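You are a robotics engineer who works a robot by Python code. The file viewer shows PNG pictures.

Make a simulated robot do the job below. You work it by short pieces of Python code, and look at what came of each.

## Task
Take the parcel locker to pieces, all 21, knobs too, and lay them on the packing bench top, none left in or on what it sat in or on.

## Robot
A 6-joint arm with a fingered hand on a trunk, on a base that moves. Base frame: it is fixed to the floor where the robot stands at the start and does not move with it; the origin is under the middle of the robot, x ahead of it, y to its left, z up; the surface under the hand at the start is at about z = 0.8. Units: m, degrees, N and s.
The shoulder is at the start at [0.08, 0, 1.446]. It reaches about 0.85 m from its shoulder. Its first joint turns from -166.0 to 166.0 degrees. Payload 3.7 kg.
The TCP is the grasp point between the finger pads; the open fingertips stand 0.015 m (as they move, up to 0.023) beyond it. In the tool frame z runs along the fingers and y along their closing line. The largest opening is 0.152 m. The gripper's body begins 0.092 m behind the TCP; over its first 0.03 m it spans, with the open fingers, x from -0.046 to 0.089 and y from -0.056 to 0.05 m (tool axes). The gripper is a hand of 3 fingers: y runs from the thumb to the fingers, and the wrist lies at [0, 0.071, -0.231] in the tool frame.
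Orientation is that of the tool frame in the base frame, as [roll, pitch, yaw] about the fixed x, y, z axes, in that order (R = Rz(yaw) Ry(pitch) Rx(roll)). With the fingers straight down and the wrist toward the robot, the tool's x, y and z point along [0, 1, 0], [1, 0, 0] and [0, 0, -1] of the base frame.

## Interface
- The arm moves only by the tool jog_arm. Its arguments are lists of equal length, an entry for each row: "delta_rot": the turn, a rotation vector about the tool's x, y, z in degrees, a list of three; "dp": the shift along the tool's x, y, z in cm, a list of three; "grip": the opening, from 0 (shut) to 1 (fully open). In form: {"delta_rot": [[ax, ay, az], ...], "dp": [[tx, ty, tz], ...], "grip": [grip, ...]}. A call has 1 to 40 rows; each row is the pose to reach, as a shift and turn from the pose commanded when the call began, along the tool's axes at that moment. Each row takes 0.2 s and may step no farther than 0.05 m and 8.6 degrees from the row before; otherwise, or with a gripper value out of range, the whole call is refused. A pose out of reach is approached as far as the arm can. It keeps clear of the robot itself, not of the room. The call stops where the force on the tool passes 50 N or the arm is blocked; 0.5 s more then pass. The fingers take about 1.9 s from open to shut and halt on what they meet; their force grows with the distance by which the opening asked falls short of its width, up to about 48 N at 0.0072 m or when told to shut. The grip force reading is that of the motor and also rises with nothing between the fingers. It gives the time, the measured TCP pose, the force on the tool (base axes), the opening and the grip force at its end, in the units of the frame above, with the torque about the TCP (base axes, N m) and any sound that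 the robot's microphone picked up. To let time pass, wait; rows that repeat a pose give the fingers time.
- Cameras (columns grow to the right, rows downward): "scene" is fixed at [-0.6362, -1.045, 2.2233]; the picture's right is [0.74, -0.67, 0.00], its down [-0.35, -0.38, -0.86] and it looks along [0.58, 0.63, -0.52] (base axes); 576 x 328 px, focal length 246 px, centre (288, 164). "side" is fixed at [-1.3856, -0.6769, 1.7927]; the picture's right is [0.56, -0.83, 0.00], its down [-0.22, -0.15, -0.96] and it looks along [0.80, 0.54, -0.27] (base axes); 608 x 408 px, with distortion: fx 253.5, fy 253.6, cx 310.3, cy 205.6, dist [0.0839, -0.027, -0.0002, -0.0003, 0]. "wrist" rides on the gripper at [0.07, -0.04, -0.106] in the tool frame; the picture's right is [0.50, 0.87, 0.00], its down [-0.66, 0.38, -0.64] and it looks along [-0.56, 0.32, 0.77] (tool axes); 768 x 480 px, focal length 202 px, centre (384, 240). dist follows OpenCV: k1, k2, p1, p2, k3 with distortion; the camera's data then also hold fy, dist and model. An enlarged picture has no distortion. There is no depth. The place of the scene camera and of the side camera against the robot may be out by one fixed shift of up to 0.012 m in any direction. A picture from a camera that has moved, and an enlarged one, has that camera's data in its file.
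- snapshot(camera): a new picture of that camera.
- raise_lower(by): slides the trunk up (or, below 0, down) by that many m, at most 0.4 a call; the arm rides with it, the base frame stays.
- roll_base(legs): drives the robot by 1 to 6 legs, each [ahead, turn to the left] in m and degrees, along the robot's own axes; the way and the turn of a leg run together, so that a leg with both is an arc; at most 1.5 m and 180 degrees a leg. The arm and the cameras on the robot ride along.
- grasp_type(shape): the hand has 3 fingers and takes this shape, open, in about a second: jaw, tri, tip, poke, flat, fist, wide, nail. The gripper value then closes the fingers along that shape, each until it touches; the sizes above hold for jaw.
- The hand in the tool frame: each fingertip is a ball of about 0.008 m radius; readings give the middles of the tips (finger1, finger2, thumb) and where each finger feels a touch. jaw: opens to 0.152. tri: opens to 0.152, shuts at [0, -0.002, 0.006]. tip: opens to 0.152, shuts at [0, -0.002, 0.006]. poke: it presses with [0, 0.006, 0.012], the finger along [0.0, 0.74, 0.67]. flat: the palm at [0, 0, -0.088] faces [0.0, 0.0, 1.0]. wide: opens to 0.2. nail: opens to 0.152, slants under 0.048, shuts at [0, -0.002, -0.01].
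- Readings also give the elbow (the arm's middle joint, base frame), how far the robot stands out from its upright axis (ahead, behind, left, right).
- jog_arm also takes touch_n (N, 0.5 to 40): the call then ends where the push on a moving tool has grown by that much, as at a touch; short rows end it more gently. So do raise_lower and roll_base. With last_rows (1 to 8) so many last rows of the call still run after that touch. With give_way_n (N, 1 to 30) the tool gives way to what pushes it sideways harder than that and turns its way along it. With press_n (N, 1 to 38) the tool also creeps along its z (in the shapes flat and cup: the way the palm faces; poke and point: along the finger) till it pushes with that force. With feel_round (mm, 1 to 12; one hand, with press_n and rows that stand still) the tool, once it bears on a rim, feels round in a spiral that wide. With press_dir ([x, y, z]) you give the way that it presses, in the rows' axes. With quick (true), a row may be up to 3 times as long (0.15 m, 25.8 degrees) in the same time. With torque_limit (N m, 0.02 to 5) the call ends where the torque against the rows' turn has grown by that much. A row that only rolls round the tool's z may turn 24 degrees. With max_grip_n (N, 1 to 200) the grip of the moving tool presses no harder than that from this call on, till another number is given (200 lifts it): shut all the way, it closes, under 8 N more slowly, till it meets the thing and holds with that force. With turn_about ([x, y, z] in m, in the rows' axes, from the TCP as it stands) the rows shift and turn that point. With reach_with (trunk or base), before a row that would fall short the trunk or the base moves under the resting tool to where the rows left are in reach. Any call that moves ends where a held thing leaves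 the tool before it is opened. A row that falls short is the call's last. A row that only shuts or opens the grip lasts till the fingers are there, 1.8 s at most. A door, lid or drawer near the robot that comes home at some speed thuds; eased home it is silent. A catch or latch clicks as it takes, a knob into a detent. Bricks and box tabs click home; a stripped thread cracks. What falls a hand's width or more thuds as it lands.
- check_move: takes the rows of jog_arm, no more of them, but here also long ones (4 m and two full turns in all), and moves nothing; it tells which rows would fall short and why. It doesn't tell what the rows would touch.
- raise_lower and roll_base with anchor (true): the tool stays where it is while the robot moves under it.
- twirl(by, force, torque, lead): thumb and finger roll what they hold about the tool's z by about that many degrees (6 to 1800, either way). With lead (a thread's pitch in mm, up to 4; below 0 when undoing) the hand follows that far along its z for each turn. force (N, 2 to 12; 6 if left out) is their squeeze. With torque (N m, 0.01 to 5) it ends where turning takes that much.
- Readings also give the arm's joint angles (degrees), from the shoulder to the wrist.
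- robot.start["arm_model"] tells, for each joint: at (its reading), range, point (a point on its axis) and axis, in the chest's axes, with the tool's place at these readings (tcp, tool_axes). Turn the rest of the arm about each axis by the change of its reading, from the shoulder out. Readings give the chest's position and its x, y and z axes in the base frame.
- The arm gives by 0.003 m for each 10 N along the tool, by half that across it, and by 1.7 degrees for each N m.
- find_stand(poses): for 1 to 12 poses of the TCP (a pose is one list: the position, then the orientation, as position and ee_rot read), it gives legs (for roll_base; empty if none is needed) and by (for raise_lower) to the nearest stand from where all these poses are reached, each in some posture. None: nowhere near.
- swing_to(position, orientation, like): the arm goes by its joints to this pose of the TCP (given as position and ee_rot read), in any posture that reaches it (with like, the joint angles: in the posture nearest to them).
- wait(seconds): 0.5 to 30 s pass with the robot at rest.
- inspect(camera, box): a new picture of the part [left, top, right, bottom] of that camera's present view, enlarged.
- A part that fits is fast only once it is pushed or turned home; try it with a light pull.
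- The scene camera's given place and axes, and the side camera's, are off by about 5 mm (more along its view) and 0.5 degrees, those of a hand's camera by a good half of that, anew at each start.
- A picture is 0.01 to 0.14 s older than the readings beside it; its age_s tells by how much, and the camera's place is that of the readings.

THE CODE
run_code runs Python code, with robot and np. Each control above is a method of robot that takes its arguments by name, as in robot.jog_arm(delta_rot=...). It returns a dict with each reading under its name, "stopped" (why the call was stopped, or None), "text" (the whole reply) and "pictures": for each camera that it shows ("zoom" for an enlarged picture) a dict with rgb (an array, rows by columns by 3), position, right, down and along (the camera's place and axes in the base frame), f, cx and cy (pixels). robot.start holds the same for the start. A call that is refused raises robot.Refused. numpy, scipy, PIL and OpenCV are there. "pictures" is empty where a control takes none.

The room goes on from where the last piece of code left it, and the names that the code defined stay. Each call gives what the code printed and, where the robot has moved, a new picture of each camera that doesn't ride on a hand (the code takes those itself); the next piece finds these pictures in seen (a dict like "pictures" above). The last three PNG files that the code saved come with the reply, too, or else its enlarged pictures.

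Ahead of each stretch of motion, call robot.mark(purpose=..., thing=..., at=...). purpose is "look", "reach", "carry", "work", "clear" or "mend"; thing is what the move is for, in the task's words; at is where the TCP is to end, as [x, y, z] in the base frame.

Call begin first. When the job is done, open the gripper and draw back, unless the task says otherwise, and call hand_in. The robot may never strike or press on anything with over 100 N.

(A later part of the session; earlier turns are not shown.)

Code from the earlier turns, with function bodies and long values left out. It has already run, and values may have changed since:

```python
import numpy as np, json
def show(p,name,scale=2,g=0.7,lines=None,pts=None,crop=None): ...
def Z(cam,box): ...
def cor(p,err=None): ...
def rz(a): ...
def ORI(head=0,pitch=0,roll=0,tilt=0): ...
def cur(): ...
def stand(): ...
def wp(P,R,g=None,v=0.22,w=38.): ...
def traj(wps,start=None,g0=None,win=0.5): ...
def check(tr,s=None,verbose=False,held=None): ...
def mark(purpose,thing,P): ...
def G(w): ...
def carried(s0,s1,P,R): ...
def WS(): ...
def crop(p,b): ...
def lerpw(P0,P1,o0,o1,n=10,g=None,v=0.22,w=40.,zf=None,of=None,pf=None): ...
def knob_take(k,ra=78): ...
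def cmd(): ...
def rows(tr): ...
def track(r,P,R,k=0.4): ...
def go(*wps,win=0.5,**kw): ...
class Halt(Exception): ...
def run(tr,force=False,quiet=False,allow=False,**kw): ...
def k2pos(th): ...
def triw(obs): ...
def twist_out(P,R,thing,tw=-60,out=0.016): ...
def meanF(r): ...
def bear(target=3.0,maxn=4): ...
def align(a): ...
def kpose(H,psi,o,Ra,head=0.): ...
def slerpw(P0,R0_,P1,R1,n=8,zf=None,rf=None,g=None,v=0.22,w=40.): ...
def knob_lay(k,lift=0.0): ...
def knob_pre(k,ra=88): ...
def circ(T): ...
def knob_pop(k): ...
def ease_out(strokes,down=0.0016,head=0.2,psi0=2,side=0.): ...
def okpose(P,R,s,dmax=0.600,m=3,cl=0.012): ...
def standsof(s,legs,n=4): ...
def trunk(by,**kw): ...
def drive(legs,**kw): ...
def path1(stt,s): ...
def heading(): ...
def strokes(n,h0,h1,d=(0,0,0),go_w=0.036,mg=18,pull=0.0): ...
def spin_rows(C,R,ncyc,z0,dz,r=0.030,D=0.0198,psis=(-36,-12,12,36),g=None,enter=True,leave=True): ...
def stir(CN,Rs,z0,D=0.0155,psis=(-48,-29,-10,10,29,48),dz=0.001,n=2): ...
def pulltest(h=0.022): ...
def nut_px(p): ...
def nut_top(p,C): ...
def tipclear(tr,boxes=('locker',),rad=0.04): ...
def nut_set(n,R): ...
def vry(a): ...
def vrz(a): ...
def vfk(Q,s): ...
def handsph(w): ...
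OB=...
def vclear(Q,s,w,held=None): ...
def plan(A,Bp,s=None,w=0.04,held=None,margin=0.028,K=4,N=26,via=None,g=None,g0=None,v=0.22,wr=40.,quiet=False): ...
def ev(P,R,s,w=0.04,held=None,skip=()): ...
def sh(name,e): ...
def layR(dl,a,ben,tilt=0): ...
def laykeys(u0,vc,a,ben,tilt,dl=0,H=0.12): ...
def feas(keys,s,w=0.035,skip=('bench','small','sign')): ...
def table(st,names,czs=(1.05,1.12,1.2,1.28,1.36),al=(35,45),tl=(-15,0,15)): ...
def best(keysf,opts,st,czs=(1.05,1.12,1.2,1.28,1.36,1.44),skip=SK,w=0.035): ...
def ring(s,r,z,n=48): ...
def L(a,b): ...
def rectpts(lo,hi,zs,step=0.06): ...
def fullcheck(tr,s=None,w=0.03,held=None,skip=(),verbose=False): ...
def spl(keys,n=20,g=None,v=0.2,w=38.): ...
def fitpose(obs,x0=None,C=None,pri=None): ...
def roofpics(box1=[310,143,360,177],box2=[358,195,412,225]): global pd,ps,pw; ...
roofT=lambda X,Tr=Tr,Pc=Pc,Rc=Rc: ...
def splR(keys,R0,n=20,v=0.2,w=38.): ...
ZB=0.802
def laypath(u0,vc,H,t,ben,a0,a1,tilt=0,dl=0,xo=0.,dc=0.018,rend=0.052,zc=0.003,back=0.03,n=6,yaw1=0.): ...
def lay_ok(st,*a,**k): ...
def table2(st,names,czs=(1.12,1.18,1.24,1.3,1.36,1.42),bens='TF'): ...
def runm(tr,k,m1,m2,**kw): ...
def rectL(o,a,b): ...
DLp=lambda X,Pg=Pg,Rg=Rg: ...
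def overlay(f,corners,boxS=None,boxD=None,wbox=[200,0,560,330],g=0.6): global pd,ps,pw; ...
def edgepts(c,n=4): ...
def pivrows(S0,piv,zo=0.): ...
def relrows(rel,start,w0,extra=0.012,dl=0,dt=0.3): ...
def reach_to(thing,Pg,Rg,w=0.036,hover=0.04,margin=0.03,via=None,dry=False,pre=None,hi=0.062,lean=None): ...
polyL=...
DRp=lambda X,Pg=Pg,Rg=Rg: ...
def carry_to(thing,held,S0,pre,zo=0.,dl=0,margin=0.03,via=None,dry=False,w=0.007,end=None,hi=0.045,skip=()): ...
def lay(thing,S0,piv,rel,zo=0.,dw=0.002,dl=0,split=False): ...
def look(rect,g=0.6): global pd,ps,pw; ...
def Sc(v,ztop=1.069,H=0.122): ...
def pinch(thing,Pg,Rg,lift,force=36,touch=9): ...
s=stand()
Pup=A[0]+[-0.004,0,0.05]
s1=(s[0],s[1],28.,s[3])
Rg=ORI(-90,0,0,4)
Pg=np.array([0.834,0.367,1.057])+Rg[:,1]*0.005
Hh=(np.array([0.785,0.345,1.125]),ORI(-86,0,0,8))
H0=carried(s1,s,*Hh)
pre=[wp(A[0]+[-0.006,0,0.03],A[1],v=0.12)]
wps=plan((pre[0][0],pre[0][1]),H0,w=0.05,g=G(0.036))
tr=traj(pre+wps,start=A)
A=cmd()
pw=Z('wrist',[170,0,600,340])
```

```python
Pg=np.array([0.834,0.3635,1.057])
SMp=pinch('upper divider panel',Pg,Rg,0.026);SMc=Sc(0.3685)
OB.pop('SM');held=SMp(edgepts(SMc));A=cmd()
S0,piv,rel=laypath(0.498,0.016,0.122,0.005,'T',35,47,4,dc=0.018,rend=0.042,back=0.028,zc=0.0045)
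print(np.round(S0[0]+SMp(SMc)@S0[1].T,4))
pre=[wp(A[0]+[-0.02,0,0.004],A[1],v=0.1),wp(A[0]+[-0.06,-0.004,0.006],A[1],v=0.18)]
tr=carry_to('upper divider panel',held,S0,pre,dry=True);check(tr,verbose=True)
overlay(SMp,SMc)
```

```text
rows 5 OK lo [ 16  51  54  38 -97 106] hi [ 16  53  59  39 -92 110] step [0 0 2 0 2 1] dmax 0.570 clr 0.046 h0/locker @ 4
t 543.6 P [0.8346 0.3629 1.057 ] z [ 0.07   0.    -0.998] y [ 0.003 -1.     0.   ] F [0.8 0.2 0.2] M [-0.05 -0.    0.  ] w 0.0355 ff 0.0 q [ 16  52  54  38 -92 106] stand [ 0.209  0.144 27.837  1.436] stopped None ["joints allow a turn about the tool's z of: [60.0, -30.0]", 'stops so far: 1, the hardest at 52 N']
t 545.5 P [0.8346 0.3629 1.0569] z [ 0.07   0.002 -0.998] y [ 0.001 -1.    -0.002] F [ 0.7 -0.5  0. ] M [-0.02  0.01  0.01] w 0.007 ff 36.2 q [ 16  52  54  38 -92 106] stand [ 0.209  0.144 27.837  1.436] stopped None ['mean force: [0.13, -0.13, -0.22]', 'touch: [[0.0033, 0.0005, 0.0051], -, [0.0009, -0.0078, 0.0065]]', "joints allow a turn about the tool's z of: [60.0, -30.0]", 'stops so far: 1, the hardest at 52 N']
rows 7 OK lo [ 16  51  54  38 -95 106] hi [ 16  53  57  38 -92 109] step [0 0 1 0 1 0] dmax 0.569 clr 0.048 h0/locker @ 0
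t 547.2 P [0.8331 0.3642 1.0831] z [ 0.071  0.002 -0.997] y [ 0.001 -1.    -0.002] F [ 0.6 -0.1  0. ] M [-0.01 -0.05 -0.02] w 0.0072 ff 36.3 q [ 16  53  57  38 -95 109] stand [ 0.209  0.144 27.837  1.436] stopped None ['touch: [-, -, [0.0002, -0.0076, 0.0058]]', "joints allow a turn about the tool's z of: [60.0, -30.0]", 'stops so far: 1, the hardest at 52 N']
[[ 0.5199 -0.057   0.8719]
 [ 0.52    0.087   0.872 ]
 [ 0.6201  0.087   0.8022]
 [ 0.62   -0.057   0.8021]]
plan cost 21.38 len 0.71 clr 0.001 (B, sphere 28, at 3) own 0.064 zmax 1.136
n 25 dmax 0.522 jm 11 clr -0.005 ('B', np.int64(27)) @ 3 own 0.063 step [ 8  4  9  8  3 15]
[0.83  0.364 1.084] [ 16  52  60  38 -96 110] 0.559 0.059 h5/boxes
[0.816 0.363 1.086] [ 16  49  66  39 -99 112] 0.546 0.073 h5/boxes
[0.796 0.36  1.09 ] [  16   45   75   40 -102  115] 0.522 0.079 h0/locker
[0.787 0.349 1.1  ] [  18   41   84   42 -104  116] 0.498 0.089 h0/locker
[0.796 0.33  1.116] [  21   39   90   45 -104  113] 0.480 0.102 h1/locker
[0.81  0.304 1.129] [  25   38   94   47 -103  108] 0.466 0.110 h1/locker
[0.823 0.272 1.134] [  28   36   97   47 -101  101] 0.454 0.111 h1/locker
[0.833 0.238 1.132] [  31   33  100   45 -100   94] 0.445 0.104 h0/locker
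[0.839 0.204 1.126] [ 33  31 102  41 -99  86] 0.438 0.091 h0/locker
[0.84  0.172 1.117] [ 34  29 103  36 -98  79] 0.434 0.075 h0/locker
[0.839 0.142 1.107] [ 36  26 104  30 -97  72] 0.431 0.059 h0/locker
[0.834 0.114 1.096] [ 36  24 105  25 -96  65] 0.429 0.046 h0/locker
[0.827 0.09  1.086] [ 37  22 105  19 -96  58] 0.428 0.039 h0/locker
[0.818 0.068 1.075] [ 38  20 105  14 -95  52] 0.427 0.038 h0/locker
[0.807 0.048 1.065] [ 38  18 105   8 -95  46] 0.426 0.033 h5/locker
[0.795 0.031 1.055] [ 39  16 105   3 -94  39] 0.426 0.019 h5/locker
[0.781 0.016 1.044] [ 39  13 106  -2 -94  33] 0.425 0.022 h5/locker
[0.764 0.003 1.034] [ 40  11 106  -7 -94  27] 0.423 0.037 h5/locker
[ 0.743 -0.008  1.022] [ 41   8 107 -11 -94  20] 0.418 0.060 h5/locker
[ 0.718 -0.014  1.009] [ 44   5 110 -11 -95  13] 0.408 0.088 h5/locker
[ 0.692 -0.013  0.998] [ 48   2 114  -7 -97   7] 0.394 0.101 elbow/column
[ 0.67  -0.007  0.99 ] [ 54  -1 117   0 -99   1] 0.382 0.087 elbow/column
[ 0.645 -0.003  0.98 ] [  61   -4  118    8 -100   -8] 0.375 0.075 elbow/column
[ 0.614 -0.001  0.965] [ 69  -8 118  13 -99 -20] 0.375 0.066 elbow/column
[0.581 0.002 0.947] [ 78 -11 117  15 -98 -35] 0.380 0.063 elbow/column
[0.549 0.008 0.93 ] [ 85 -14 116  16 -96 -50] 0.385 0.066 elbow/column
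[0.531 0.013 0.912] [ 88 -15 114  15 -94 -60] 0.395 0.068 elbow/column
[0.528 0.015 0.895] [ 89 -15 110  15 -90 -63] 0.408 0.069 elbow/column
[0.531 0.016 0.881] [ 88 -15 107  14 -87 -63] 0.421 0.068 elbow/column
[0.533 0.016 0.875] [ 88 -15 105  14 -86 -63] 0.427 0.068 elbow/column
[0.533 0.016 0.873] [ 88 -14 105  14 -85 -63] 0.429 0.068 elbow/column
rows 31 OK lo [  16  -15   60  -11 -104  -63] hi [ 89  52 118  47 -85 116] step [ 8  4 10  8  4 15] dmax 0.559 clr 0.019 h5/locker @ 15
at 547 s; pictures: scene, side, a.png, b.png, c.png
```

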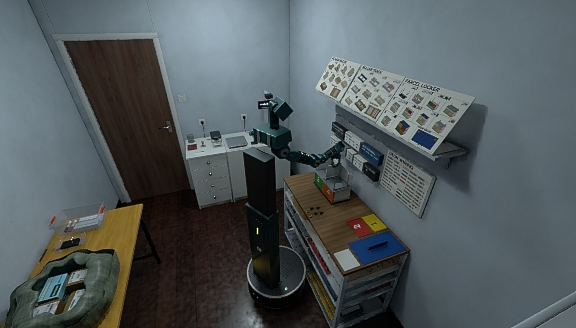

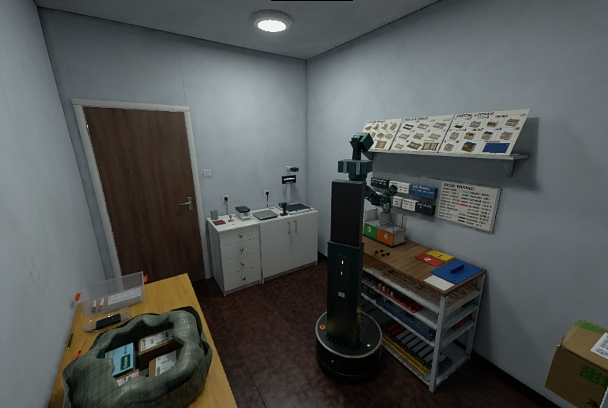

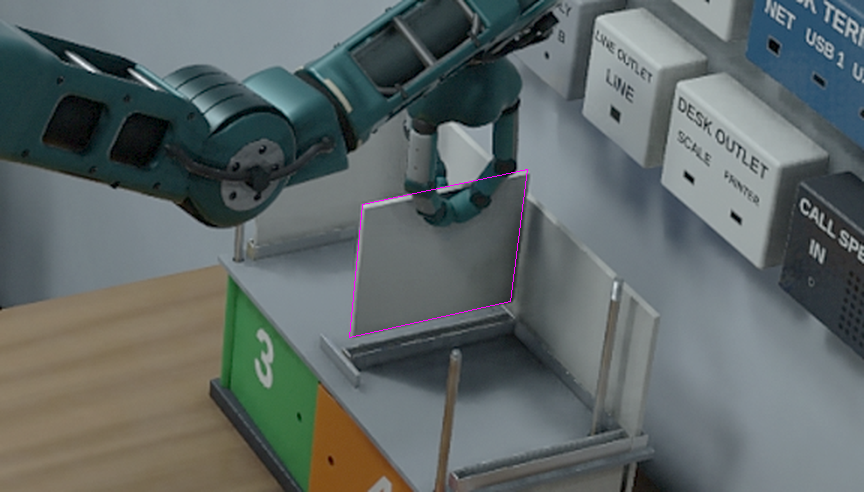

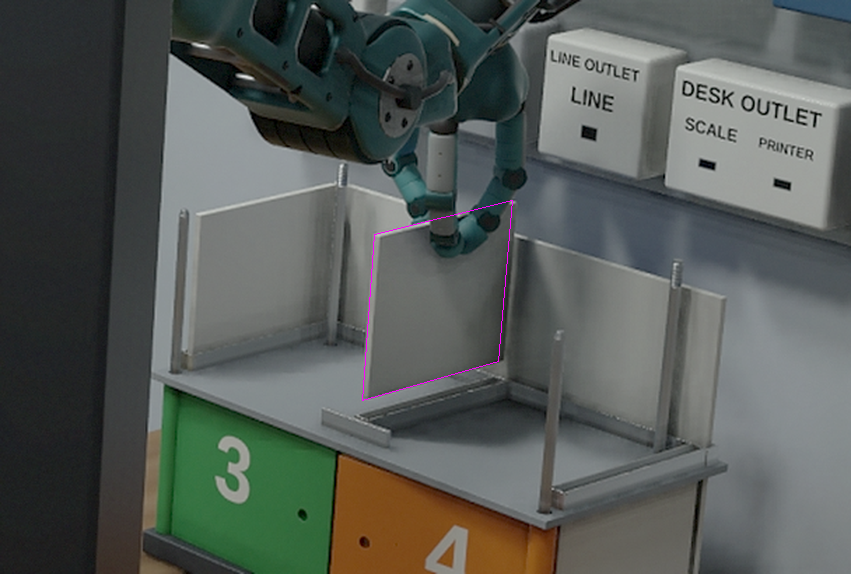

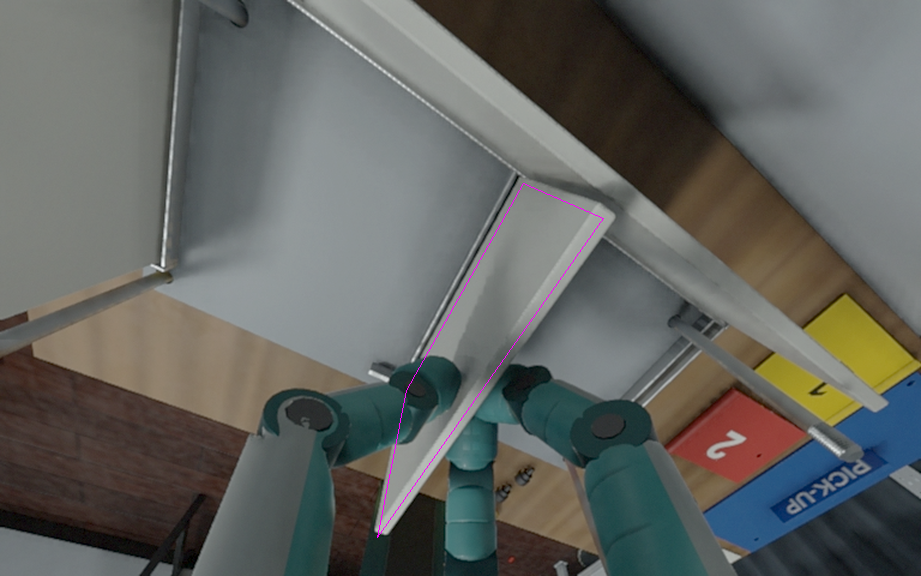

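```python
def solid(on,top=1.075):
    if on: OB['locker']=([0.735,0.188,0.8],[0.927,0.549,top])
    else: OB.pop('locker',None)
for dP,tl,hd,pt in (([-0.175,-0.01,0.004],14,-90,0),([-0.175,-0.02,0.0],18,-90,0),([-0.175,-0.02,0.0],18,-80,10),([-0.175,-0.02,0.0],22,-85,10)):
    sh(str((dP,tl,hd,pt)),ev(A[0]+dP,ORI(hd,pt,0,tl),stand(),0.007,held))
```

```text
([-0.175, -0.01, 0.004], 14, -90, 0) [  10   20  122   37 -111  125] d 0.361 clr 0.025 ('lower', np.int64(28)) col 0.119 jm 4(4)
([-0.175, -0.02, 0.0], 18, -90, 0) [  11   17  125   35 -108  122] d 0.348 clr 0.022 ('lower', np.int64(28)) col 0.126 jm 7(4)
([-0.175, -0.02, 0.0], 18, -80, 10) [   7   20  122   31 -117  113] d 0.359 clr 0.023 ('lower', np.int64(28)) col 0.112 jm -2(4)
([-0.175, -0.02, 0.0], 22, -85, 10) [   5   17  125   26 -112  114] d 0.346 clr 0.026 ('lower', np.int64(28)) col 0.121 jm 3(4)
at 547 s; pictures: none, as the robot has not moved
```

```python
pre=[wp(A[0]+[-0.02,0,0.004],A[1],v=0.1),wp(A[0]+[-0.06,-0.002,0.005],ORI(-90,0,0,6),v=0.18),wp(A[0]+[-0.12,-0.008,0.004],ORI(-90,0,0,12),v=0.2),wp(A[0]+[-0.18,-0.025,0.0],ORI(-90,0,0,17),v=0.2)]
solid(True)
wps=plan((pre[-1][0],pre[-1][1]),(S0[0]+[-0.012,0,0.045],S0[1]),w=0.007,held=held,margin=0.03)
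solid(False)
def tail(S0,zo=0.,dl=0):
    D=rz(dl)@[1.,0,0];return [wp(S0[0]-D*0.002+[0,0,0.015+zo],S0[1],v=0.12),wp(S0[0]+[0,0,0.003+zo],S0[1],v=0.05)]
tr=traj(pre+wps+tail(S0),start=A);fullcheck(tr,w=0.007,held=held,verbose=True)
```

```text
plan cost 2.34 len 0.40 clr -0.017 (locker, sphere 27, at 0) own 0.030 zmax 1.083
[0.83  0.364 1.084] [ 16  52  60  38 -96 110] d 0.559 clr 0.003 ('B', np.int64(27)) col 0.156 jm 19(4)
[0.817 0.364 1.086] [ 16  49  66  39 -99 112] d 0.545 clr 0.011 ('lower', np.int64(15)) col 0.152 jm 16(4)
[0.791 0.362 1.087] [  15   43   77   39 -102  116] d 0.517 clr 0.012 ('lower', np.int64(30)) col 0.142 jm 13(4)
[0.758 0.36  1.088] [  14   37   91   39 -105  119] d 0.476 clr 0.012 ('lower', np.int64(30)) col 0.133 jm 10(4)
[0.723 0.355 1.087] [  13   30  104   38 -108  121] d 0.430 clr 0.014 ('lower', np.int64(29)) col 0.127 jm 7(4)
[0.687 0.347 1.085] [  13   23  116   37 -109  122] d 0.385 clr 0.019 ('lower', np.int64(28)) col 0.124 jm 6(4)
[0.657 0.334 1.082] [  13   16  125   37 -110  119] d 0.346 clr 0.022 ('lower', np.int64(28)) col 0.123 jm 5(4)
[0.634 0.315 1.076] [  15   10  133   38 -111  113] d 0.315 clr 0.030 ('lower', np.int64(27)) col 0.125 jm 4(4)
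[0.615 0.29  1.066] [  19    3  138   39 -111  102] d 0.293 clr 0.029 ('lower', np.int64(27)) col 0.120 jm 4(4)
[0.598 0.261 1.051] [  25   -4  140   41 -111   88] d 0.280 clr 0.028 ('lower', np.int64(27)) col 0.079 jm 4(4)
[0.587 0.232 1.035] [  32  -10  141   41 -111   73] d 0.279 clr 0.028 ('lower', np.int64(27)) col 0.050 jm 4(4)
[0.582 0.204 1.018] [  39  -13  139   39 -111   57] d 0.286 clr 0.029 ('lower', np.int64(27)) col 0.035 jm 4(4)
[0.58  0.179 1.002] [  45  -15  136   37 -111   43] d 0.298 clr 0.031 ('lower', np.int64(27)) col 0.030 jm 4(4)
[0.578 0.156 0.988] [  51  -16  133   34 -111   28] d 0.311 clr 0.034 ('lower', np.int64(27)) col 0.030 jm 4(4)
[0.575 0.134 0.974] [  57  -17  131   31 -111   15] d 0.324 clr 0.038 ('small', np.int64(15)) col 0.033 jm 4(4)
[0.57  0.113 0.962] [  62  -18  128   27 -109    1] d 0.336 clr 0.044 ('small', np.int64(30)) col 0.038 jm 6(4)
[0.562 0.093 0.951] [  68  -18  125   24 -107  -13] d 0.346 clr 0.045 ('bench', np.int64(15)) col 0.043 jm 8(4)
[0.553 0.073 0.942] [  74  -18  123   21 -105  -26] d 0.356 clr 0.043 ('bench', np.int64(15)) col 0.050 jm 10(4)
[0.542 0.054 0.932] [  80  -18  121   18 -102  -39] d 0.366 clr 0.040 ('small', np.int64(28)) col 0.057 jm 13(4)
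[0.532 0.035 0.923] [ 85 -17 118  16 -98 -51] d 0.377 clr 0.030 ('small', np.int64(27)) col 0.064 jm 17(4)
[0.527 0.022 0.911] [ 88 -16 114  15 -94 -60] d 0.392 clr 0.016 ('small', np.int64(27)) col 0.068 jm 21(4)
[0.528 0.016 0.895] [ 89 -15 110  15 -90 -63] d 0.408 clr 0.009 ('small', np.int64(27)) col 0.069 jm 25(4)
[0.531 0.016 0.881] [ 88 -15 107  14 -87 -63] d 0.421 clr 0.007 ('bench', np.int64(15)) col 0.068 jm 28(4)
[0.533 0.016 0.875] [ 88 -15 105  14 -86 -63] d 0.427 clr 0.000 ('bench', np.int64(15)) col 0.068 jm 29(4)
[0.533 0.016 0.873] [ 88 -14 105  14 -85 -63] d 0.429 clr -0.002 ('bench', np.int64(15)) col 0.068 jm 30(4)
n 25 dmax 0.559 jm 4 clr -0.002 ('bench', np.int64(15)) @ 24 own 0.030 step [ 7  7 14  3  4 16]
at 547 s; pictures: none, as the robot has not moved
```

```python
c=robot.check_move(**rows(tr));print(c['text'])
if 'short' not in c['text'].lower() or 'no row' in c['text'].lower():
    mark('carry','upper divider panel',piv[-1][0]);run(tr,force=True)
    overlay(SMp,SMc)
```

```text
every row is in reach
fingertips at the last pose, as now bent (base frame): [[0.507, -0.184, 0.873], [0.502, -0.193, 0.874], [0.498, -0.186, 0.859]]
rows 25 OK lo [  13  -18   60   14 -111  -63] hi [ 89  52 141  41 -85 122] step [ 7  7 14  3  4 16] dmax 0.559 clr 0.030 elbow/column @ 12
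t 552.5 P [0.5328 0.0149 0.8722] z [ 0.816  0.07  -0.573] y [ 0.575 -0.002  0.818] F [-0.7  0.3 -1.1] M [0.02 0.02 0.01] w 0.0072 ff 36.2 q [ 87 -14 104  14 -85 -63] stand [ 0.209  0.144 27.832  1.436] stopped None ['touch: [-, -, [0.0004, -0.0075, 0.0052]]', "joints allow a turn about the tool's z of: [250.0, -80.0]", 'stops so far: 1, the hardest at 52 N']
at 553 s; pictures: scene, side, a.png, b.png, c.png
```

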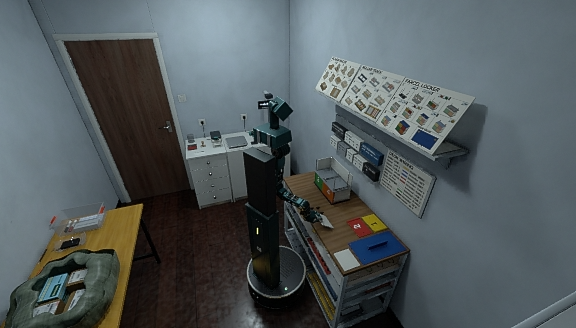

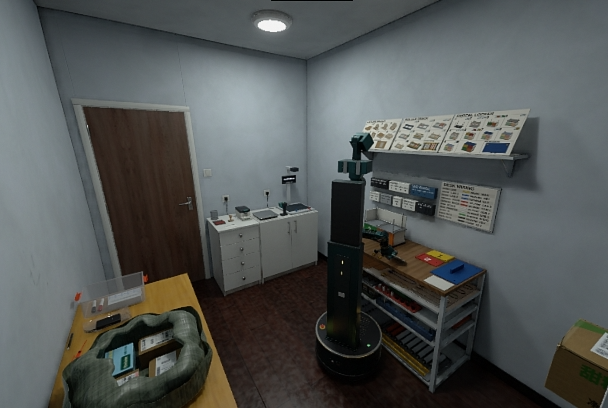

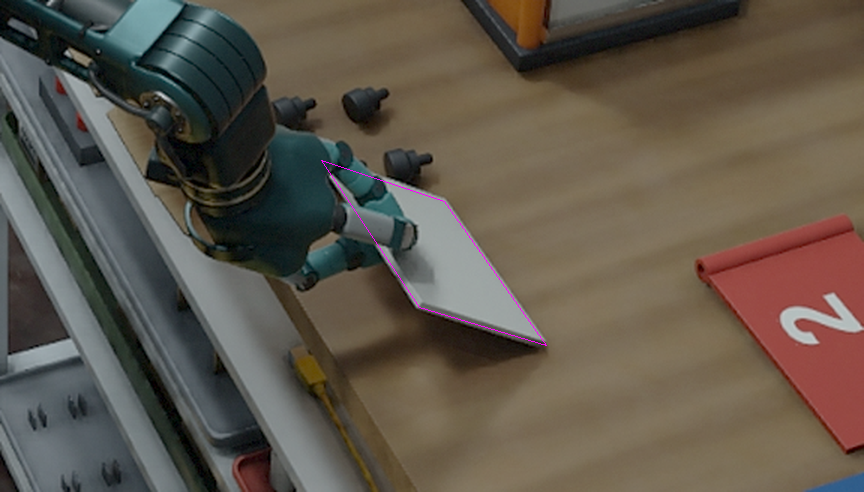

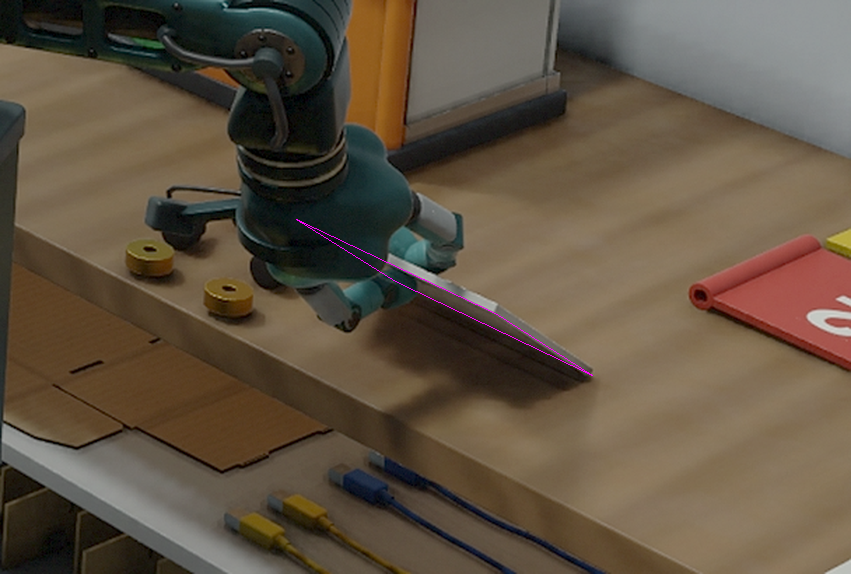

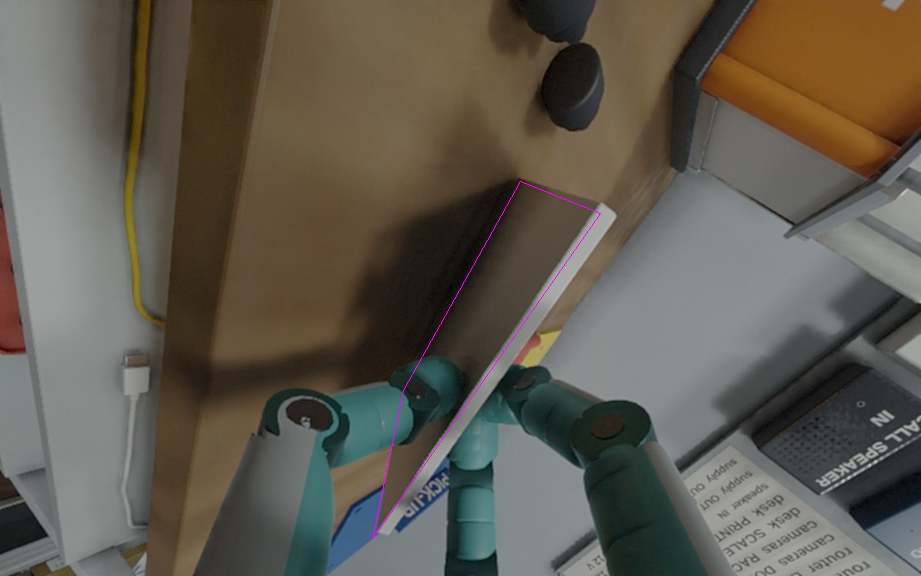

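```python
r=lay('upper divider panel',S0,piv,rel,dw=0.)
look((0.498,0.62,-0.056,0.088))
OB['s2']=([0.498,-0.057,0.8],[0.62,0.088,0.808])
s=stand()
for tl in (8,12,16):
    R_=ORI(-90,0,0,tl);P_=np.array([0.834,0.537,1.057])+R_[:,1]*0.005
    sh('pick %d'%tl,ev(P_,R_,s,0.036,skip=['SL']));sh('  up',ev(P_+[0,0,0.055],R_,s,0.036,skip=['SL']));sh('  out',ev(P_+[-0.01,0.04,0.026],R_,s,0.01,skip=['SL']))
    S0_,piv_,rel_=laypath(0.494,0.648,0.122,0.005,'T',35,47,tl,dc=0.0185,rend=0.042,back=0.028,zc=0.0045)
    fullcheck([S0_]+piv_+rel_,s,w=0.02,skip=['bench'])
```

```text
rows 9 OK lo [ 81 -14 100   4 -88 -63] hi [ 87 -12 104  13 -85 -56] step [1 0 1 1 0 1] dmax 0.447 clr 0.065 elbow/column @ 8
t 554.8 P [0.5213 0.0155 0.8341] z [ 0.687  0.068 -0.723] y [0.725 0.001 0.689] F [0.3 1.  1.3] M [ 0.02 -0.12 -0.02] w 0.0245 ff 26.1 q [ 81 -12 100   4 -88 -56] stand [ 0.209  0.144 27.832  1.436] stopped None ['touch: [[0.0094, -0.001, 0.0122], [-0.0108, 0.0008, 0.0133], [0.0, -0.0176, -0.0043]]', "joints allow a turn about the tool's z of: [240.0, -80.0]", 'stops so far: 1, the hardest at 52 N']
: [[0.0084, 0.004, 0.0022], [-0.0114, 0.006, 0.0031], [-0.0001, -0.0198, 0.0053]]
touch: [[0.0094, -0.001, 0.0122], [-0.0108, 0.0008, 0.0133], [0.0, -0.0176, -0.0043]]

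rows 9 OK lo [ 81 -13 100   4 -92 -58] hi [ 83 -11 104   4 -89 -55] step [1 0 1 0 0 1] dmax 0.447 clr 0.065 elbow/column @ 3
t 557.0 P [0.5078 0.0152 0.8512] z [ 0.682  0.071 -0.728] y [ 0.73  -0.001  0.684] F [ 0.4  0.6 -0.1] M [-0.01 -0.02 -0.01] w 0.067 ff 0.1 q [ 83 -13 104   4 -92 -58] stand [ 0.207  0.145 27.837  1.436] stopped None ["joints allow a turn about the tool's z of: [250.0, -80.0]", 'stops so far: 1, the hardest at 52 N']
pick 8 [  0  70  13  36 -61 104] d 0.612 clr 0.013 ('rodL', np.int64(7)) col 0.403 jm 11(2)
  up [  0  68  29  33 -73 112] d 0.601 clr 0.024 ('rodL', np.int64(6)) col 0.400 jm 27(2)
  out [ -4  73  13  34 -61 109] d 0.618 clr 0.031 ('rodFL', np.int64(11)) col 0.405 jm 11(2)
n 13 dmax 0.596 jm 34 clr 0.194 ('lower', np.int64(9)) @ 0 own 0.206 step [1 1 3 2 1 2]
pick 12 [ -1  62  31  32 -66 108] d 0.600 clr 0.012 ('rodL', np.int64(8)) col 0.387 jm 29(2)
  up [ -1  62  42  30 -76 114] d 0.588 clr 0.025 ('rodL', np.int64(6)) col 0.388 jm 39(4)
  out [ -5  68  23  31 -62 110] d 0.605 clr 0.035 ('rodFL', np.int64(10)) col 0.398 jm 21(2)
n 13 dmax 0.586 jm 42 clr 0.193 ('lower', np.int64(9)) @ 0 own 0.193 step [1 1 2 2 1 1]
pick 16 [ -2  56  43  29 -68 110] d 0.588 clr 0.014 ('rodL', np.int64(8)) col 0.372 jm 41(2)
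  up [ -2  58  51  28 -76 115] d 0.575 clr 0.027 ('rodL', np.int64(6)) col 0.377 jm 39(4)
  out [ -6  61  38  27 -66 114] d 0.593 clr 0.031 ('rodFL', np.int64(10)) col 0.383 jm 36(2)
n 13 dmax 0.577 jm 47 clr 0.192 ('lower', np.int64(9)) @ 0 own 0.183 step [1 1 2 2 1 1]
at 557 s; pictures: scene, side, a.png, b.png, c.png
```

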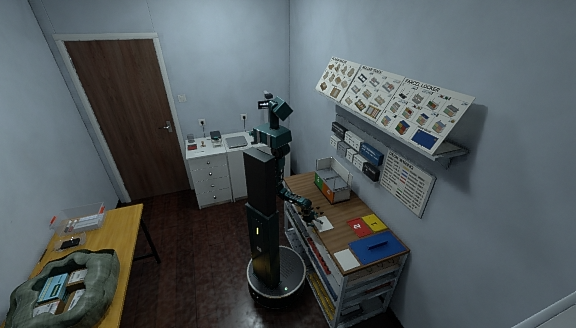

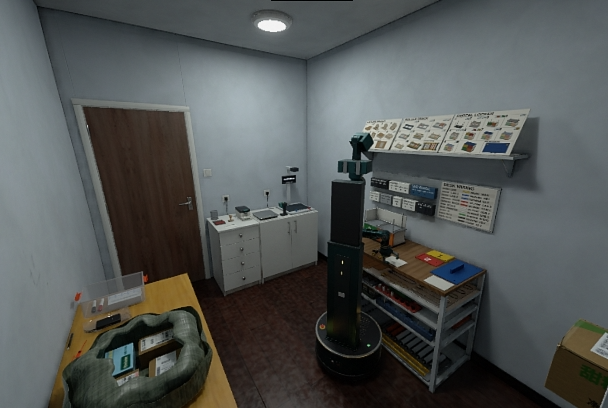

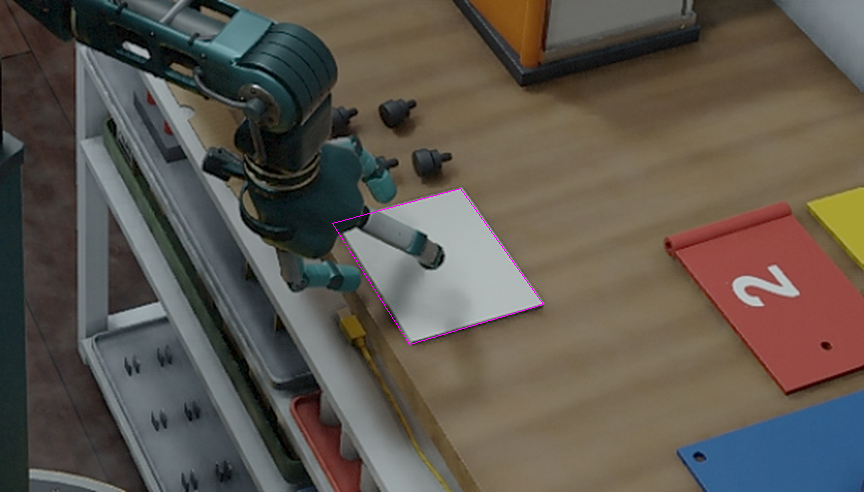

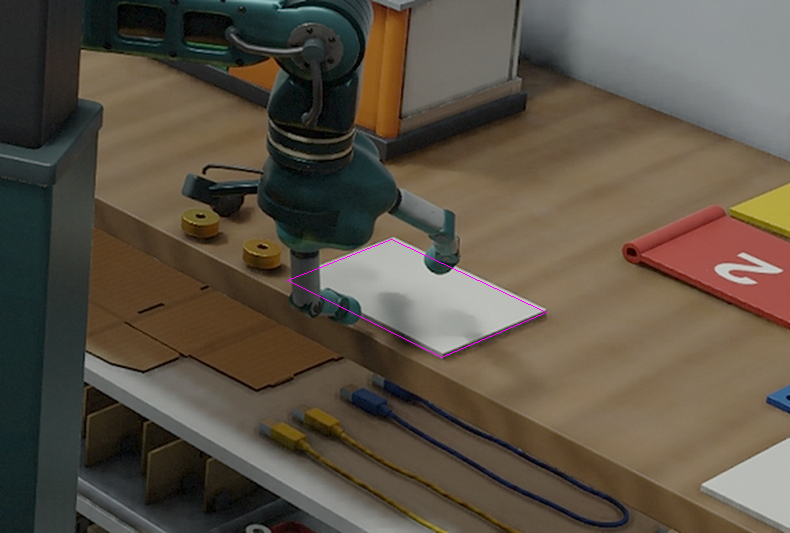

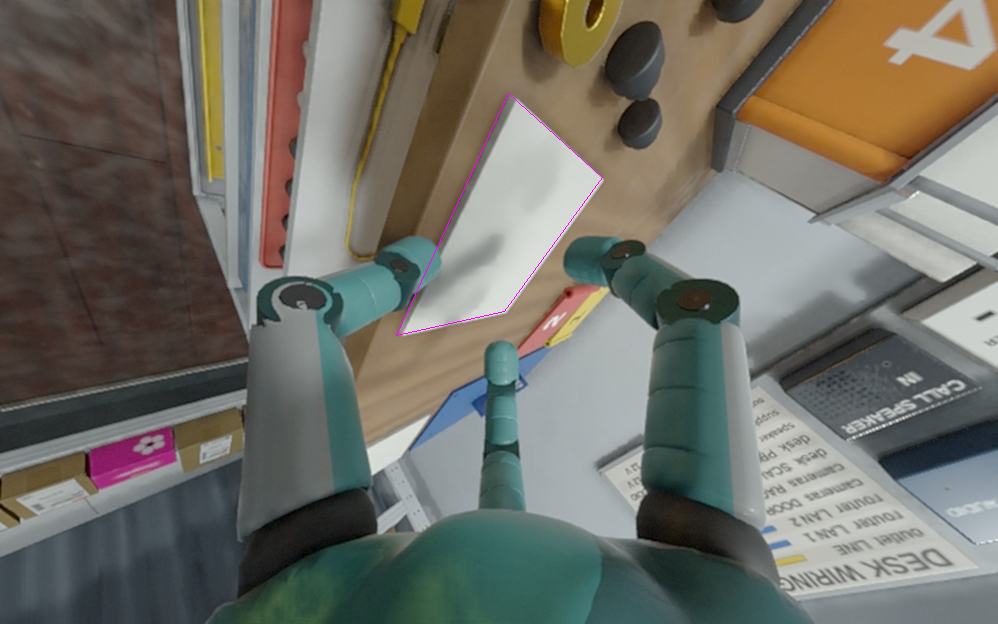

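```python
Rg=ORI(-90,0,0,17);Pg=np.array([0.834,0.537-0.005,1.057]);A=cmd()
solid(True)
tr=reach_to('upper left side panel',Pg,Rg,pre=[wp(A[0]+[-0.002,0,0.03],A[1],v=0.12)],hi=0.062,hover=0.04,dry=True)
solid(False)
fullcheck(tr,w=0.04,verbose=True);print(robot.check_move(**rows(tr))['text'])
```

```text
plan cost 4.66 len 0.67 clr 0.022 (locker, sphere 9, at 25) own 0.032 zmax 1.131
n 19 dmax 0.536 jm 4 clr 0.016 ('s2', np.int64(12)) @ 0 own 0.033 step [ 7  7 15  4  9 13]
[0.508 0.015 0.855] [ 84 -13 105   4 -93 -58] d 0.426 clr 0.016 ('s2', np.int64(12)) col 0.065 jm 22(4)
[0.509 0.018 0.869] [ 83 -13 109   4 -96 -57] d 0.414 clr 0.028 ('s2', np.int64(12)) col 0.065 jm 19(4)
[0.517 0.032 0.888] [  80  -14  113    6 -101  -52] d 0.396 clr 0.046 ('s2', np.int64(12)) col 0.061 jm 14(4)
[0.532 0.056 0.906] [  74  -15  118    9 -104  -42] d 0.379 clr 0.059 ('small', np.int64(12)) col 0.055 jm 11(4)
[0.55  0.085 0.924] [  67  -16  121   13 -107  -30] d 0.363 clr 0.065 ('small', np.int64(12)) col 0.046 jm 8(4)
[0.567 0.114 0.942] [  60  -17  125   17 -108  -17] d 0.350 clr 0.082 ('small', np.int64(12)) col 0.038 jm 7(4)
[0.584 0.143 0.961] [  53  -16  127   21 -108   -4] d 0.338 clr 0.101 ('small', np.int64(12)) col 0.033 jm 7(4)
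[0.601 0.172 0.98 ] [  46  -14  130   25 -109    9] d 0.328 clr 0.105 ('lower', np.int64(6)) col 0.034 jm 6(4)
[0.618 0.2   1.001] [  38  -12  131   28 -109   22] d 0.321 clr 0.097 ('rodFR', np.int64(6)) col 0.043 jm 6(4)
[0.635 0.228 1.022] [  32   -8  133   30 -110   35] d 0.315 clr 0.084 ('rodFR', np.int64(6)) col 0.060 jm 5(4)
[0.652 0.256 1.044] [  25   -3  133   31 -110   48] d 0.313 clr 0.082 ('rodFR', np.int64(6)) col 0.086 jm 5(4)
[0.669 0.286 1.066] [  20    3  132   31 -111   60] d 0.316 clr 0.083 ('rodFR', np.int64(9)) col 0.118 jm 4(4)
[0.685 0.316 1.086] [  14    9  130   31 -111   71] d 0.326 clr 0.094 ('rodFR', np.int64(9)) col 0.154 jm 4(4)
[0.701 0.347 1.104] [  10   15  126   30 -111   81] d 0.343 clr 0.117 ('rodFR', np.int64(9)) col 0.192 jm 4(4)
[0.719 0.381 1.117] [   6   22  120   29 -109   91] d 0.370 clr 0.123 ('rodFL', np.int64(14)) col 0.231 jm 6(4)
[0.74  0.414 1.126] [   3   29  111   28 -107   99] d 0.406 clr 0.090 ('rodFL', np.int64(12)) col 0.267 jm 8(4)
[0.762 0.448 1.129] [   1   36   99   27 -102  106] d 0.450 clr 0.063 ('rodFL', np.int64(12)) col 0.300 jm 13(4)
[0.786 0.482 1.128] [ -1  43  85  26 -95 112] d 0.496 clr 0.046 ('SL', np.int64(12)) col 0.330 jm 20(4)
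[0.808 0.512 1.122] [ -2  50  70  26 -86 115] d 0.536 clr 0.037 ('SL', np.int64(12)) col 0.353 jm 29(4)
[0.823 0.528 1.11 ] [ -2  54  59  27 -79 116] d 0.561 clr 0.025 ('SL', np.int64(9)) col 0.366 jm 36(4)
[0.83  0.532 1.101] [ -2  55  54  27 -76 115] d 0.570 clr 0.015 ('SL', np.int64(9)) col 0.370 jm 39(4)
[0.831 0.532 1.097] [ -2  55  53  28 -75 114] d 0.573 clr 0.012 ('SL', np.int64(9)) col 0.370 jm 40(4)
n 22 dmax 0.573 jm 4 clr 0.012 ('SL', np.int64(9)) @ 21 own 0.033 step [ 7  7 15  4  9 13]
every row is in reach
fingertips at the last pose, as now bent (base frame): [[0.997, 0.147, 1.1], [0.933, 0.173, 1.08], [0.989, 0.219, 1.09]]
at 557 s; pictures: scene, side
```

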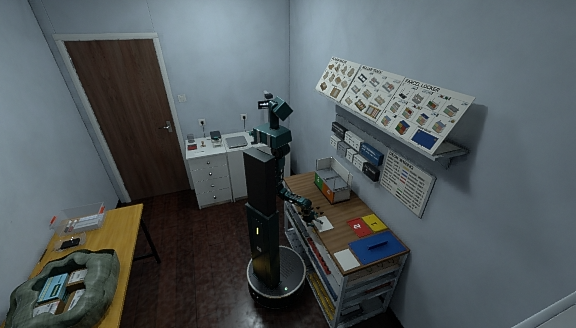

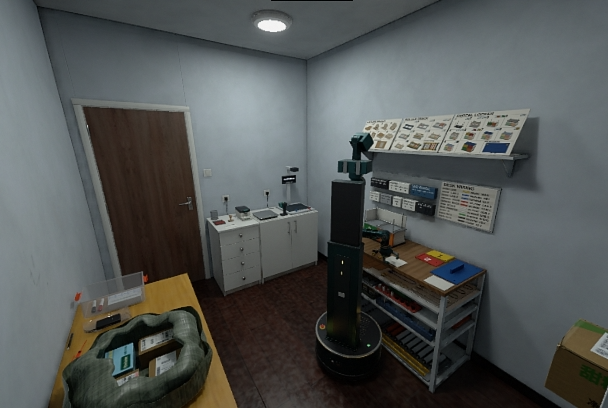

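```python
mark('reach','upper left side panel',Pg);run(tr)
pw=Z('wrist',[170,0,600,340]);show(cor(pw),'a.png',1.6,lines=polyL(Sc(0.537))+[L([0.484,0.732,ZB],[1.02,0.732,ZB])])
p0=WS();show(cor(p0),'b.png',1.6,lines=polyL(Sc(0.537))+[L([u,0.732,ZB],[u+0.05,0.732,ZB]) for u in np.arange(0.484,1.0,0.05)]+[L([0.484,v,ZB],[0.484,v+0.05,ZB]) for v in np.arange(0.28,0.7,0.05)])
```

```text
rows 22 OK lo [  -2  -17   53    4 -111  -58] hi [ 84  55 133  31 -75 116] step [ 7  7 15  4  9 13] dmax 0.573 clr 0.033 elbow/column @ 6
t 561.8 P [0.831  0.5326 1.094 ] z [ 0.292 -0.008 -0.956] y [ 0.    -1.     0.008] F [ 0.5 -1.1  0.7] M [-0.    0.01  0.02] w 0.0365 ff 0.0 q [ -2  55  52  27 -74 114] stand [ 0.208  0.145 27.837  1.436] stopped None ["joints allow a turn about the tool's z of: [50.0, -30.0]", 'stops so far: 1, the hardest at 52 N']
at 562 s; pictures: scene, side, a.png, b.png
```

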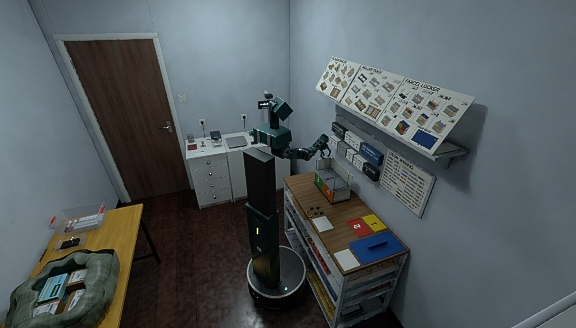

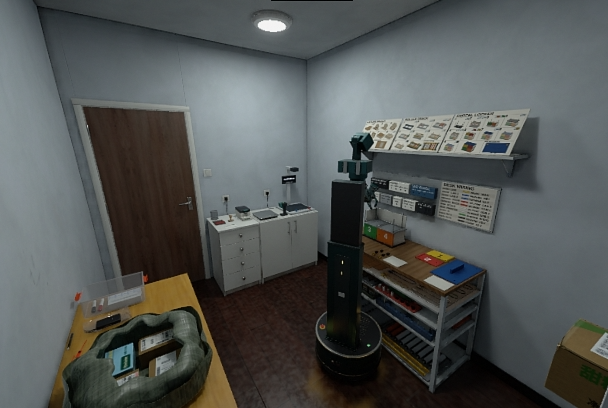

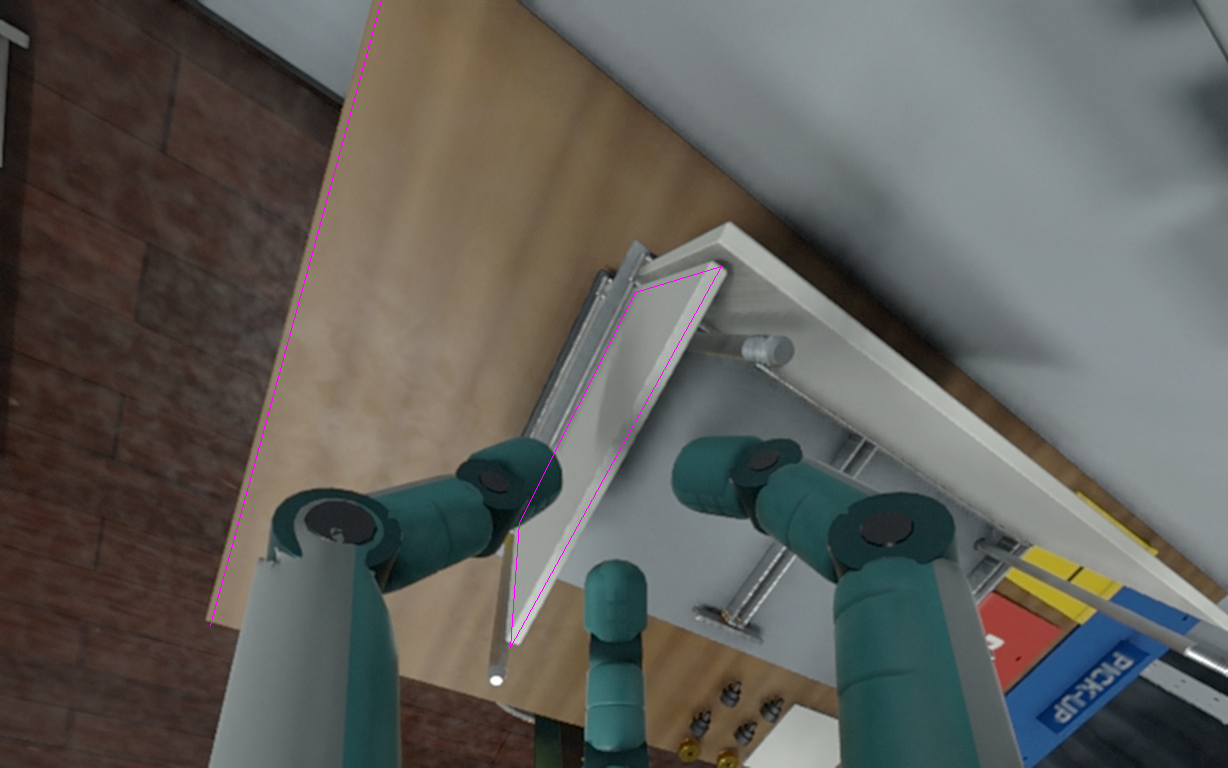

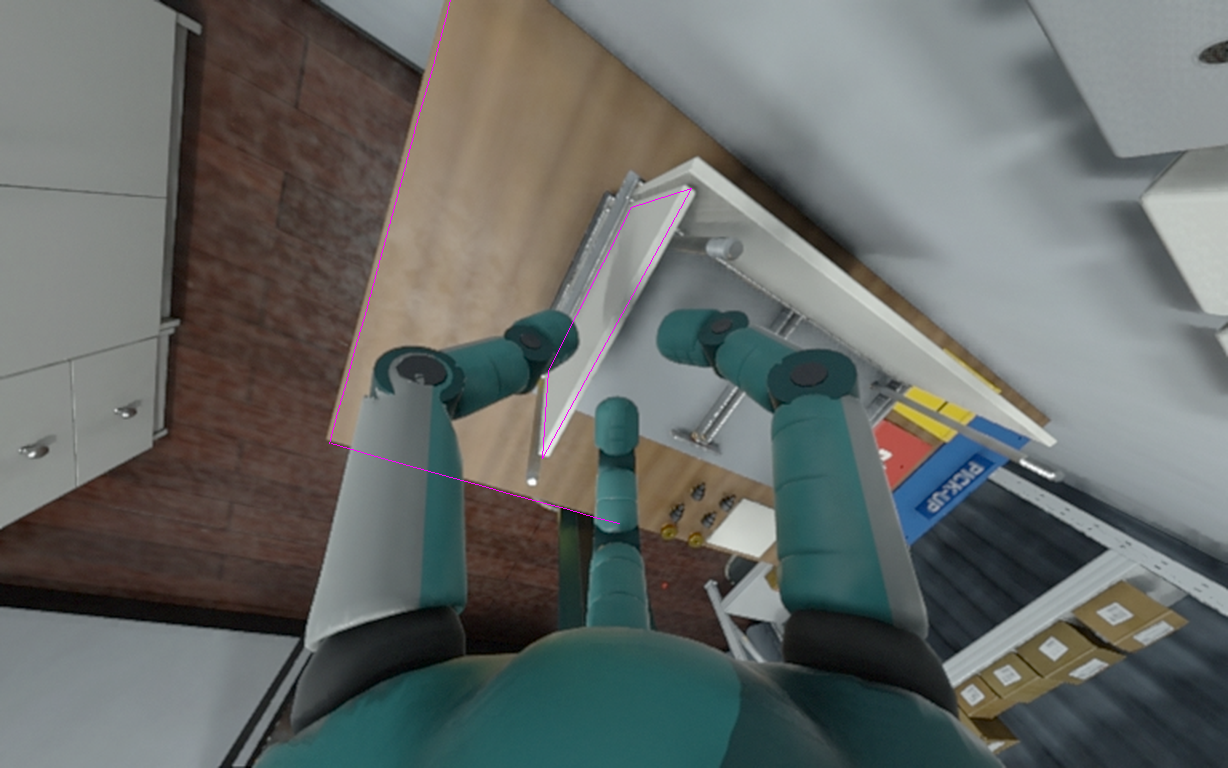

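```python
SLp=pinch('upper left side panel',Pg,Rg,0.026);SLc=Sc(0.537)
OB.pop('SL');held=SLp(edgepts(SLc));A=cmd()
S0,piv,rel=laypath(0.492,0.651,0.122,0.005,'T',35,47,17,dc=0.018,rend=0.042,back=0.028,zc=0.0045)
print(np.round(S0[0]+SLp(SLc)@S0[1].T,4))
pre=[wp(A[0]+[-0.001,0.022,0.003],A[1],v=0.08),wp(A[0]+[-0.012,0.04,0.004],A[1],v=0.12),wp(A[0]+[-0.06,0.06,0.002],A[1],v=0.2),wp(A[0]+[-0.12,0.075,-0.005],A[1],v=0.2)]
solid(True)
wps=plan((pre[-1][0],pre[-1][1]),(S0[0]+[-0.012,0,0.045],S0[1]),w=0.007,held=held,margin=0.03)
solid(False)
tr=traj(pre+wps+tail(S0),start=A,win=0.4);fullcheck(tr,w=0.007,held=held,verbose=True);print(robot.check_move(**rows(tr))['text'])
overlay(SLp,SLc)
```

```text
rows 5 OK lo [ -2  55  45  27 -74 110] hi [ -2  55  52  29 -68 114] step [0 0 2 0 2 1] dmax 0.584 clr 0.041 h0/locker @ 4
t 563.6 P [0.8337 0.5334 1.0563] z [ 0.294  0.002 -0.956] y [ 0.001 -1.    -0.002] F [ 0.7 -0.4  0. ] M [ 0.02 -0.01 -0.01] w 0.0365 ff 0.1 q [ -2  55  45  29 -67 110] stand [ 0.208  0.145 27.832  1.436] stopped None ["joints allow a turn about the tool's z of: [50.0, -20.0]", 'stops so far: 1, the hardest at 52 N']
t 565.5 P [0.8338 0.5334 1.0558] z [ 0.292  0.002 -0.956] y [ 0.001 -1.    -0.002] F [-0.3 -0.3  0.2] M [-0.06 -0.01  0.  ] w 0.0073 ff 36.4 q [ -2  55  45  29 -67 110] stand [ 0.208  0.145 27.832  1.436] stopped None ['mean force: [0.03, -0.2, 0.1]', 'touch: [-, -, [-0.0001, -0.0082, 0.0061]]', "joints allow a turn about the tool's z of: [50.0, -20.0]", 'stops so far: 1, the hardest at 52 N']
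rows 7 OK lo [ -2  55  46  28 -72 110] hi [ -2  55  49  29 -68 113] step [0 0 1 0 1 0] dmax 0.584 clr 0.043 h0/locker @ 0
t 567.4 P [0.8346 0.5316 1.0829] z [ 0.294  0.002 -0.956] y [ 0.001 -1.    -0.002] F [ 0.5 -0.7 -1. ] M [0.04 0.01 0.01] w 0.0076 ff 35.7 q [ -2  55  50  28 -72 113] stand [ 0.208  0.145 27.837  1.436] stopped None ['touch: [-, -, [-0.0004, -0.0078, 0.0057]]', "joints allow a turn about the tool's z of: [50.0, -20.0]", 'stops so far: 1, the hardest at 52 N']
[[0.5143 0.5774 0.874 ]
 [0.5145 0.7214 0.8742]
 [0.6145 0.7214 0.8044]
 [0.6144 0.5774 0.8042]]
plan cost 0.95 len 0.26 clr 0.040 (locker, sphere 8, at 0) own 0.158 zmax 1.078
[0.834 0.536 1.083] [ -2  56  48  28 -71 113] d 0.579 clr -0.002 ('B', np.int64(27)) col 0.168 jm 44(4)
[0.832 0.549 1.085] [ -3  57  45  28 -70 113] d 0.584 clr 0.008 ('B', np.int64(27)) col 0.170 jm 43(2)
[0.822 0.566 1.086] [ -6  58  45  26 -69 115] d 0.584 clr 0.023 ('lower', np.int64(15)) col 0.170 jm 43(2)
[0.797 0.582 1.086] [ -8  54  52  24 -71 119] d 0.573 clr 0.024 ('rodFL', np.int64(11)) col 0.167 jm 44(4)
[0.762 0.595 1.083] [-12  49  62  22 -74 124] d 0.554 clr 0.033 ('rodFL', np.int64(11)) col 0.163 jm 41(4)
[0.728 0.604 1.078] [-15  45  70  19 -77 128] d 0.536 clr 0.045 ('rodFL', np.int64(8)) col 0.160 jm 38(4)
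[0.706 0.61  1.069] [-18  42  73  17 -78 127] d 0.528 clr 0.051 ('rodFL', np.int64(8)) col 0.159 jm 37(4)
[0.692 0.614 1.058] [-20  41  74  15 -79 122] d 0.525 clr 0.060 ('lower', np.int64(29)) col 0.158 jm 36(4)
[0.679 0.617 1.046] [-22  39  75  14 -79 118] d 0.524 clr 0.062 ('lower', np.int64(29)) col 0.158 jm 36(4)
[0.667 0.621 1.035] [-24  37  75  12 -80 113] d 0.523 clr 0.065 ('lower', np.int64(29)) col 0.159 jm 35(4)
[0.654 0.624 1.024] [-27  36  76  10 -80 109] d 0.522 clr 0.069 ('lower', np.int64(29)) col 0.160 jm 35(4)
[0.641 0.627 1.013] [-29  34  76   8 -80 105] d 0.521 clr 0.073 ('lower', np.int64(29)) col 0.160 jm 35(4)
[0.628 0.63  1.001] [-31  32  76   6 -80 100] d 0.521 clr 0.079 ('lower', np.int64(29)) col 0.162 jm 35(4)
[0.614 0.633 0.991] [-33  31  76   4 -80  96] d 0.521 clr 0.075 ('bench', np.int64(15)) col 0.163 jm 35(4)
[0.601 0.636 0.98 ] [-36  29  76   2 -80  92] d 0.522 clr 0.068 ('bench', np.int64(15)) col 0.164 jm 35(4)
[0.588 0.638 0.969] [-38  27  75   0 -79  87] d 0.522 clr 0.063 ('bench', np.int64(15)) col 0.166 jm 36(4)
[0.574 0.641 0.959] [-40  26  75  -2 -79  83] d 0.523 clr 0.058 ('bench', np.int64(15)) col 0.168 jm 36(4)
[0.561 0.643 0.948] [-42  24  74  -4 -78  79] d 0.525 clr 0.053 ('bench', np.int64(15)) col 0.170 jm 37(4)
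[0.547 0.645 0.938] [-44  23  74  -6 -78  75] d 0.526 clr 0.049 ('bench', np.int64(15)) col 0.172 jm 37(4)
[0.533 0.647 0.928] [-46  21  73  -8 -77  70] d 0.528 clr 0.046 ('bench', np.int64(15)) col 0.174 jm 38(4)
[0.522 0.648 0.917] [-48  20  72  -9 -76  67] d 0.532 clr 0.041 ('bench', np.int64(15)) col 0.172 jm 39(4)
[0.52  0.649 0.9  ] [-48  20  68 -10 -72  65] d 0.542 clr 0.028 ('bench', np.int64(15)) col 0.172 jm 43(4)
[0.525 0.649 0.884] [-47  21  63 -10 -68  65] d 0.553 clr 0.011 ('bench', np.int64(15)) col 0.177 jm 47(4)
[0.527 0.649 0.875] [-47  22  60 -10 -66  65] d 0.560 clr 0.003 ('bench', np.int64(15)) col 0.179 jm 49(4)
[0.527 0.649 0.872] [-47  22  59 -10 -65  65] d 0.561 clr 0.000 ('bench', np.int64(15)) col 0.180 jm 50(4)
n 25 dmax 0.584 jm 35 clr -0.002 ('B', np.int64(27)) @ 0 own 0.158 step [ 3  5 10  3  4  5]
every row is in reach
fingertips at the last pose, as now bent (base frame): [[0.738, 0.408, 0.875], [0.739, 0.398, 0.873], [0.732, 0.406, 0.86]]
at 567 s; pictures: scene, side, a.png, b.png, c.png
```

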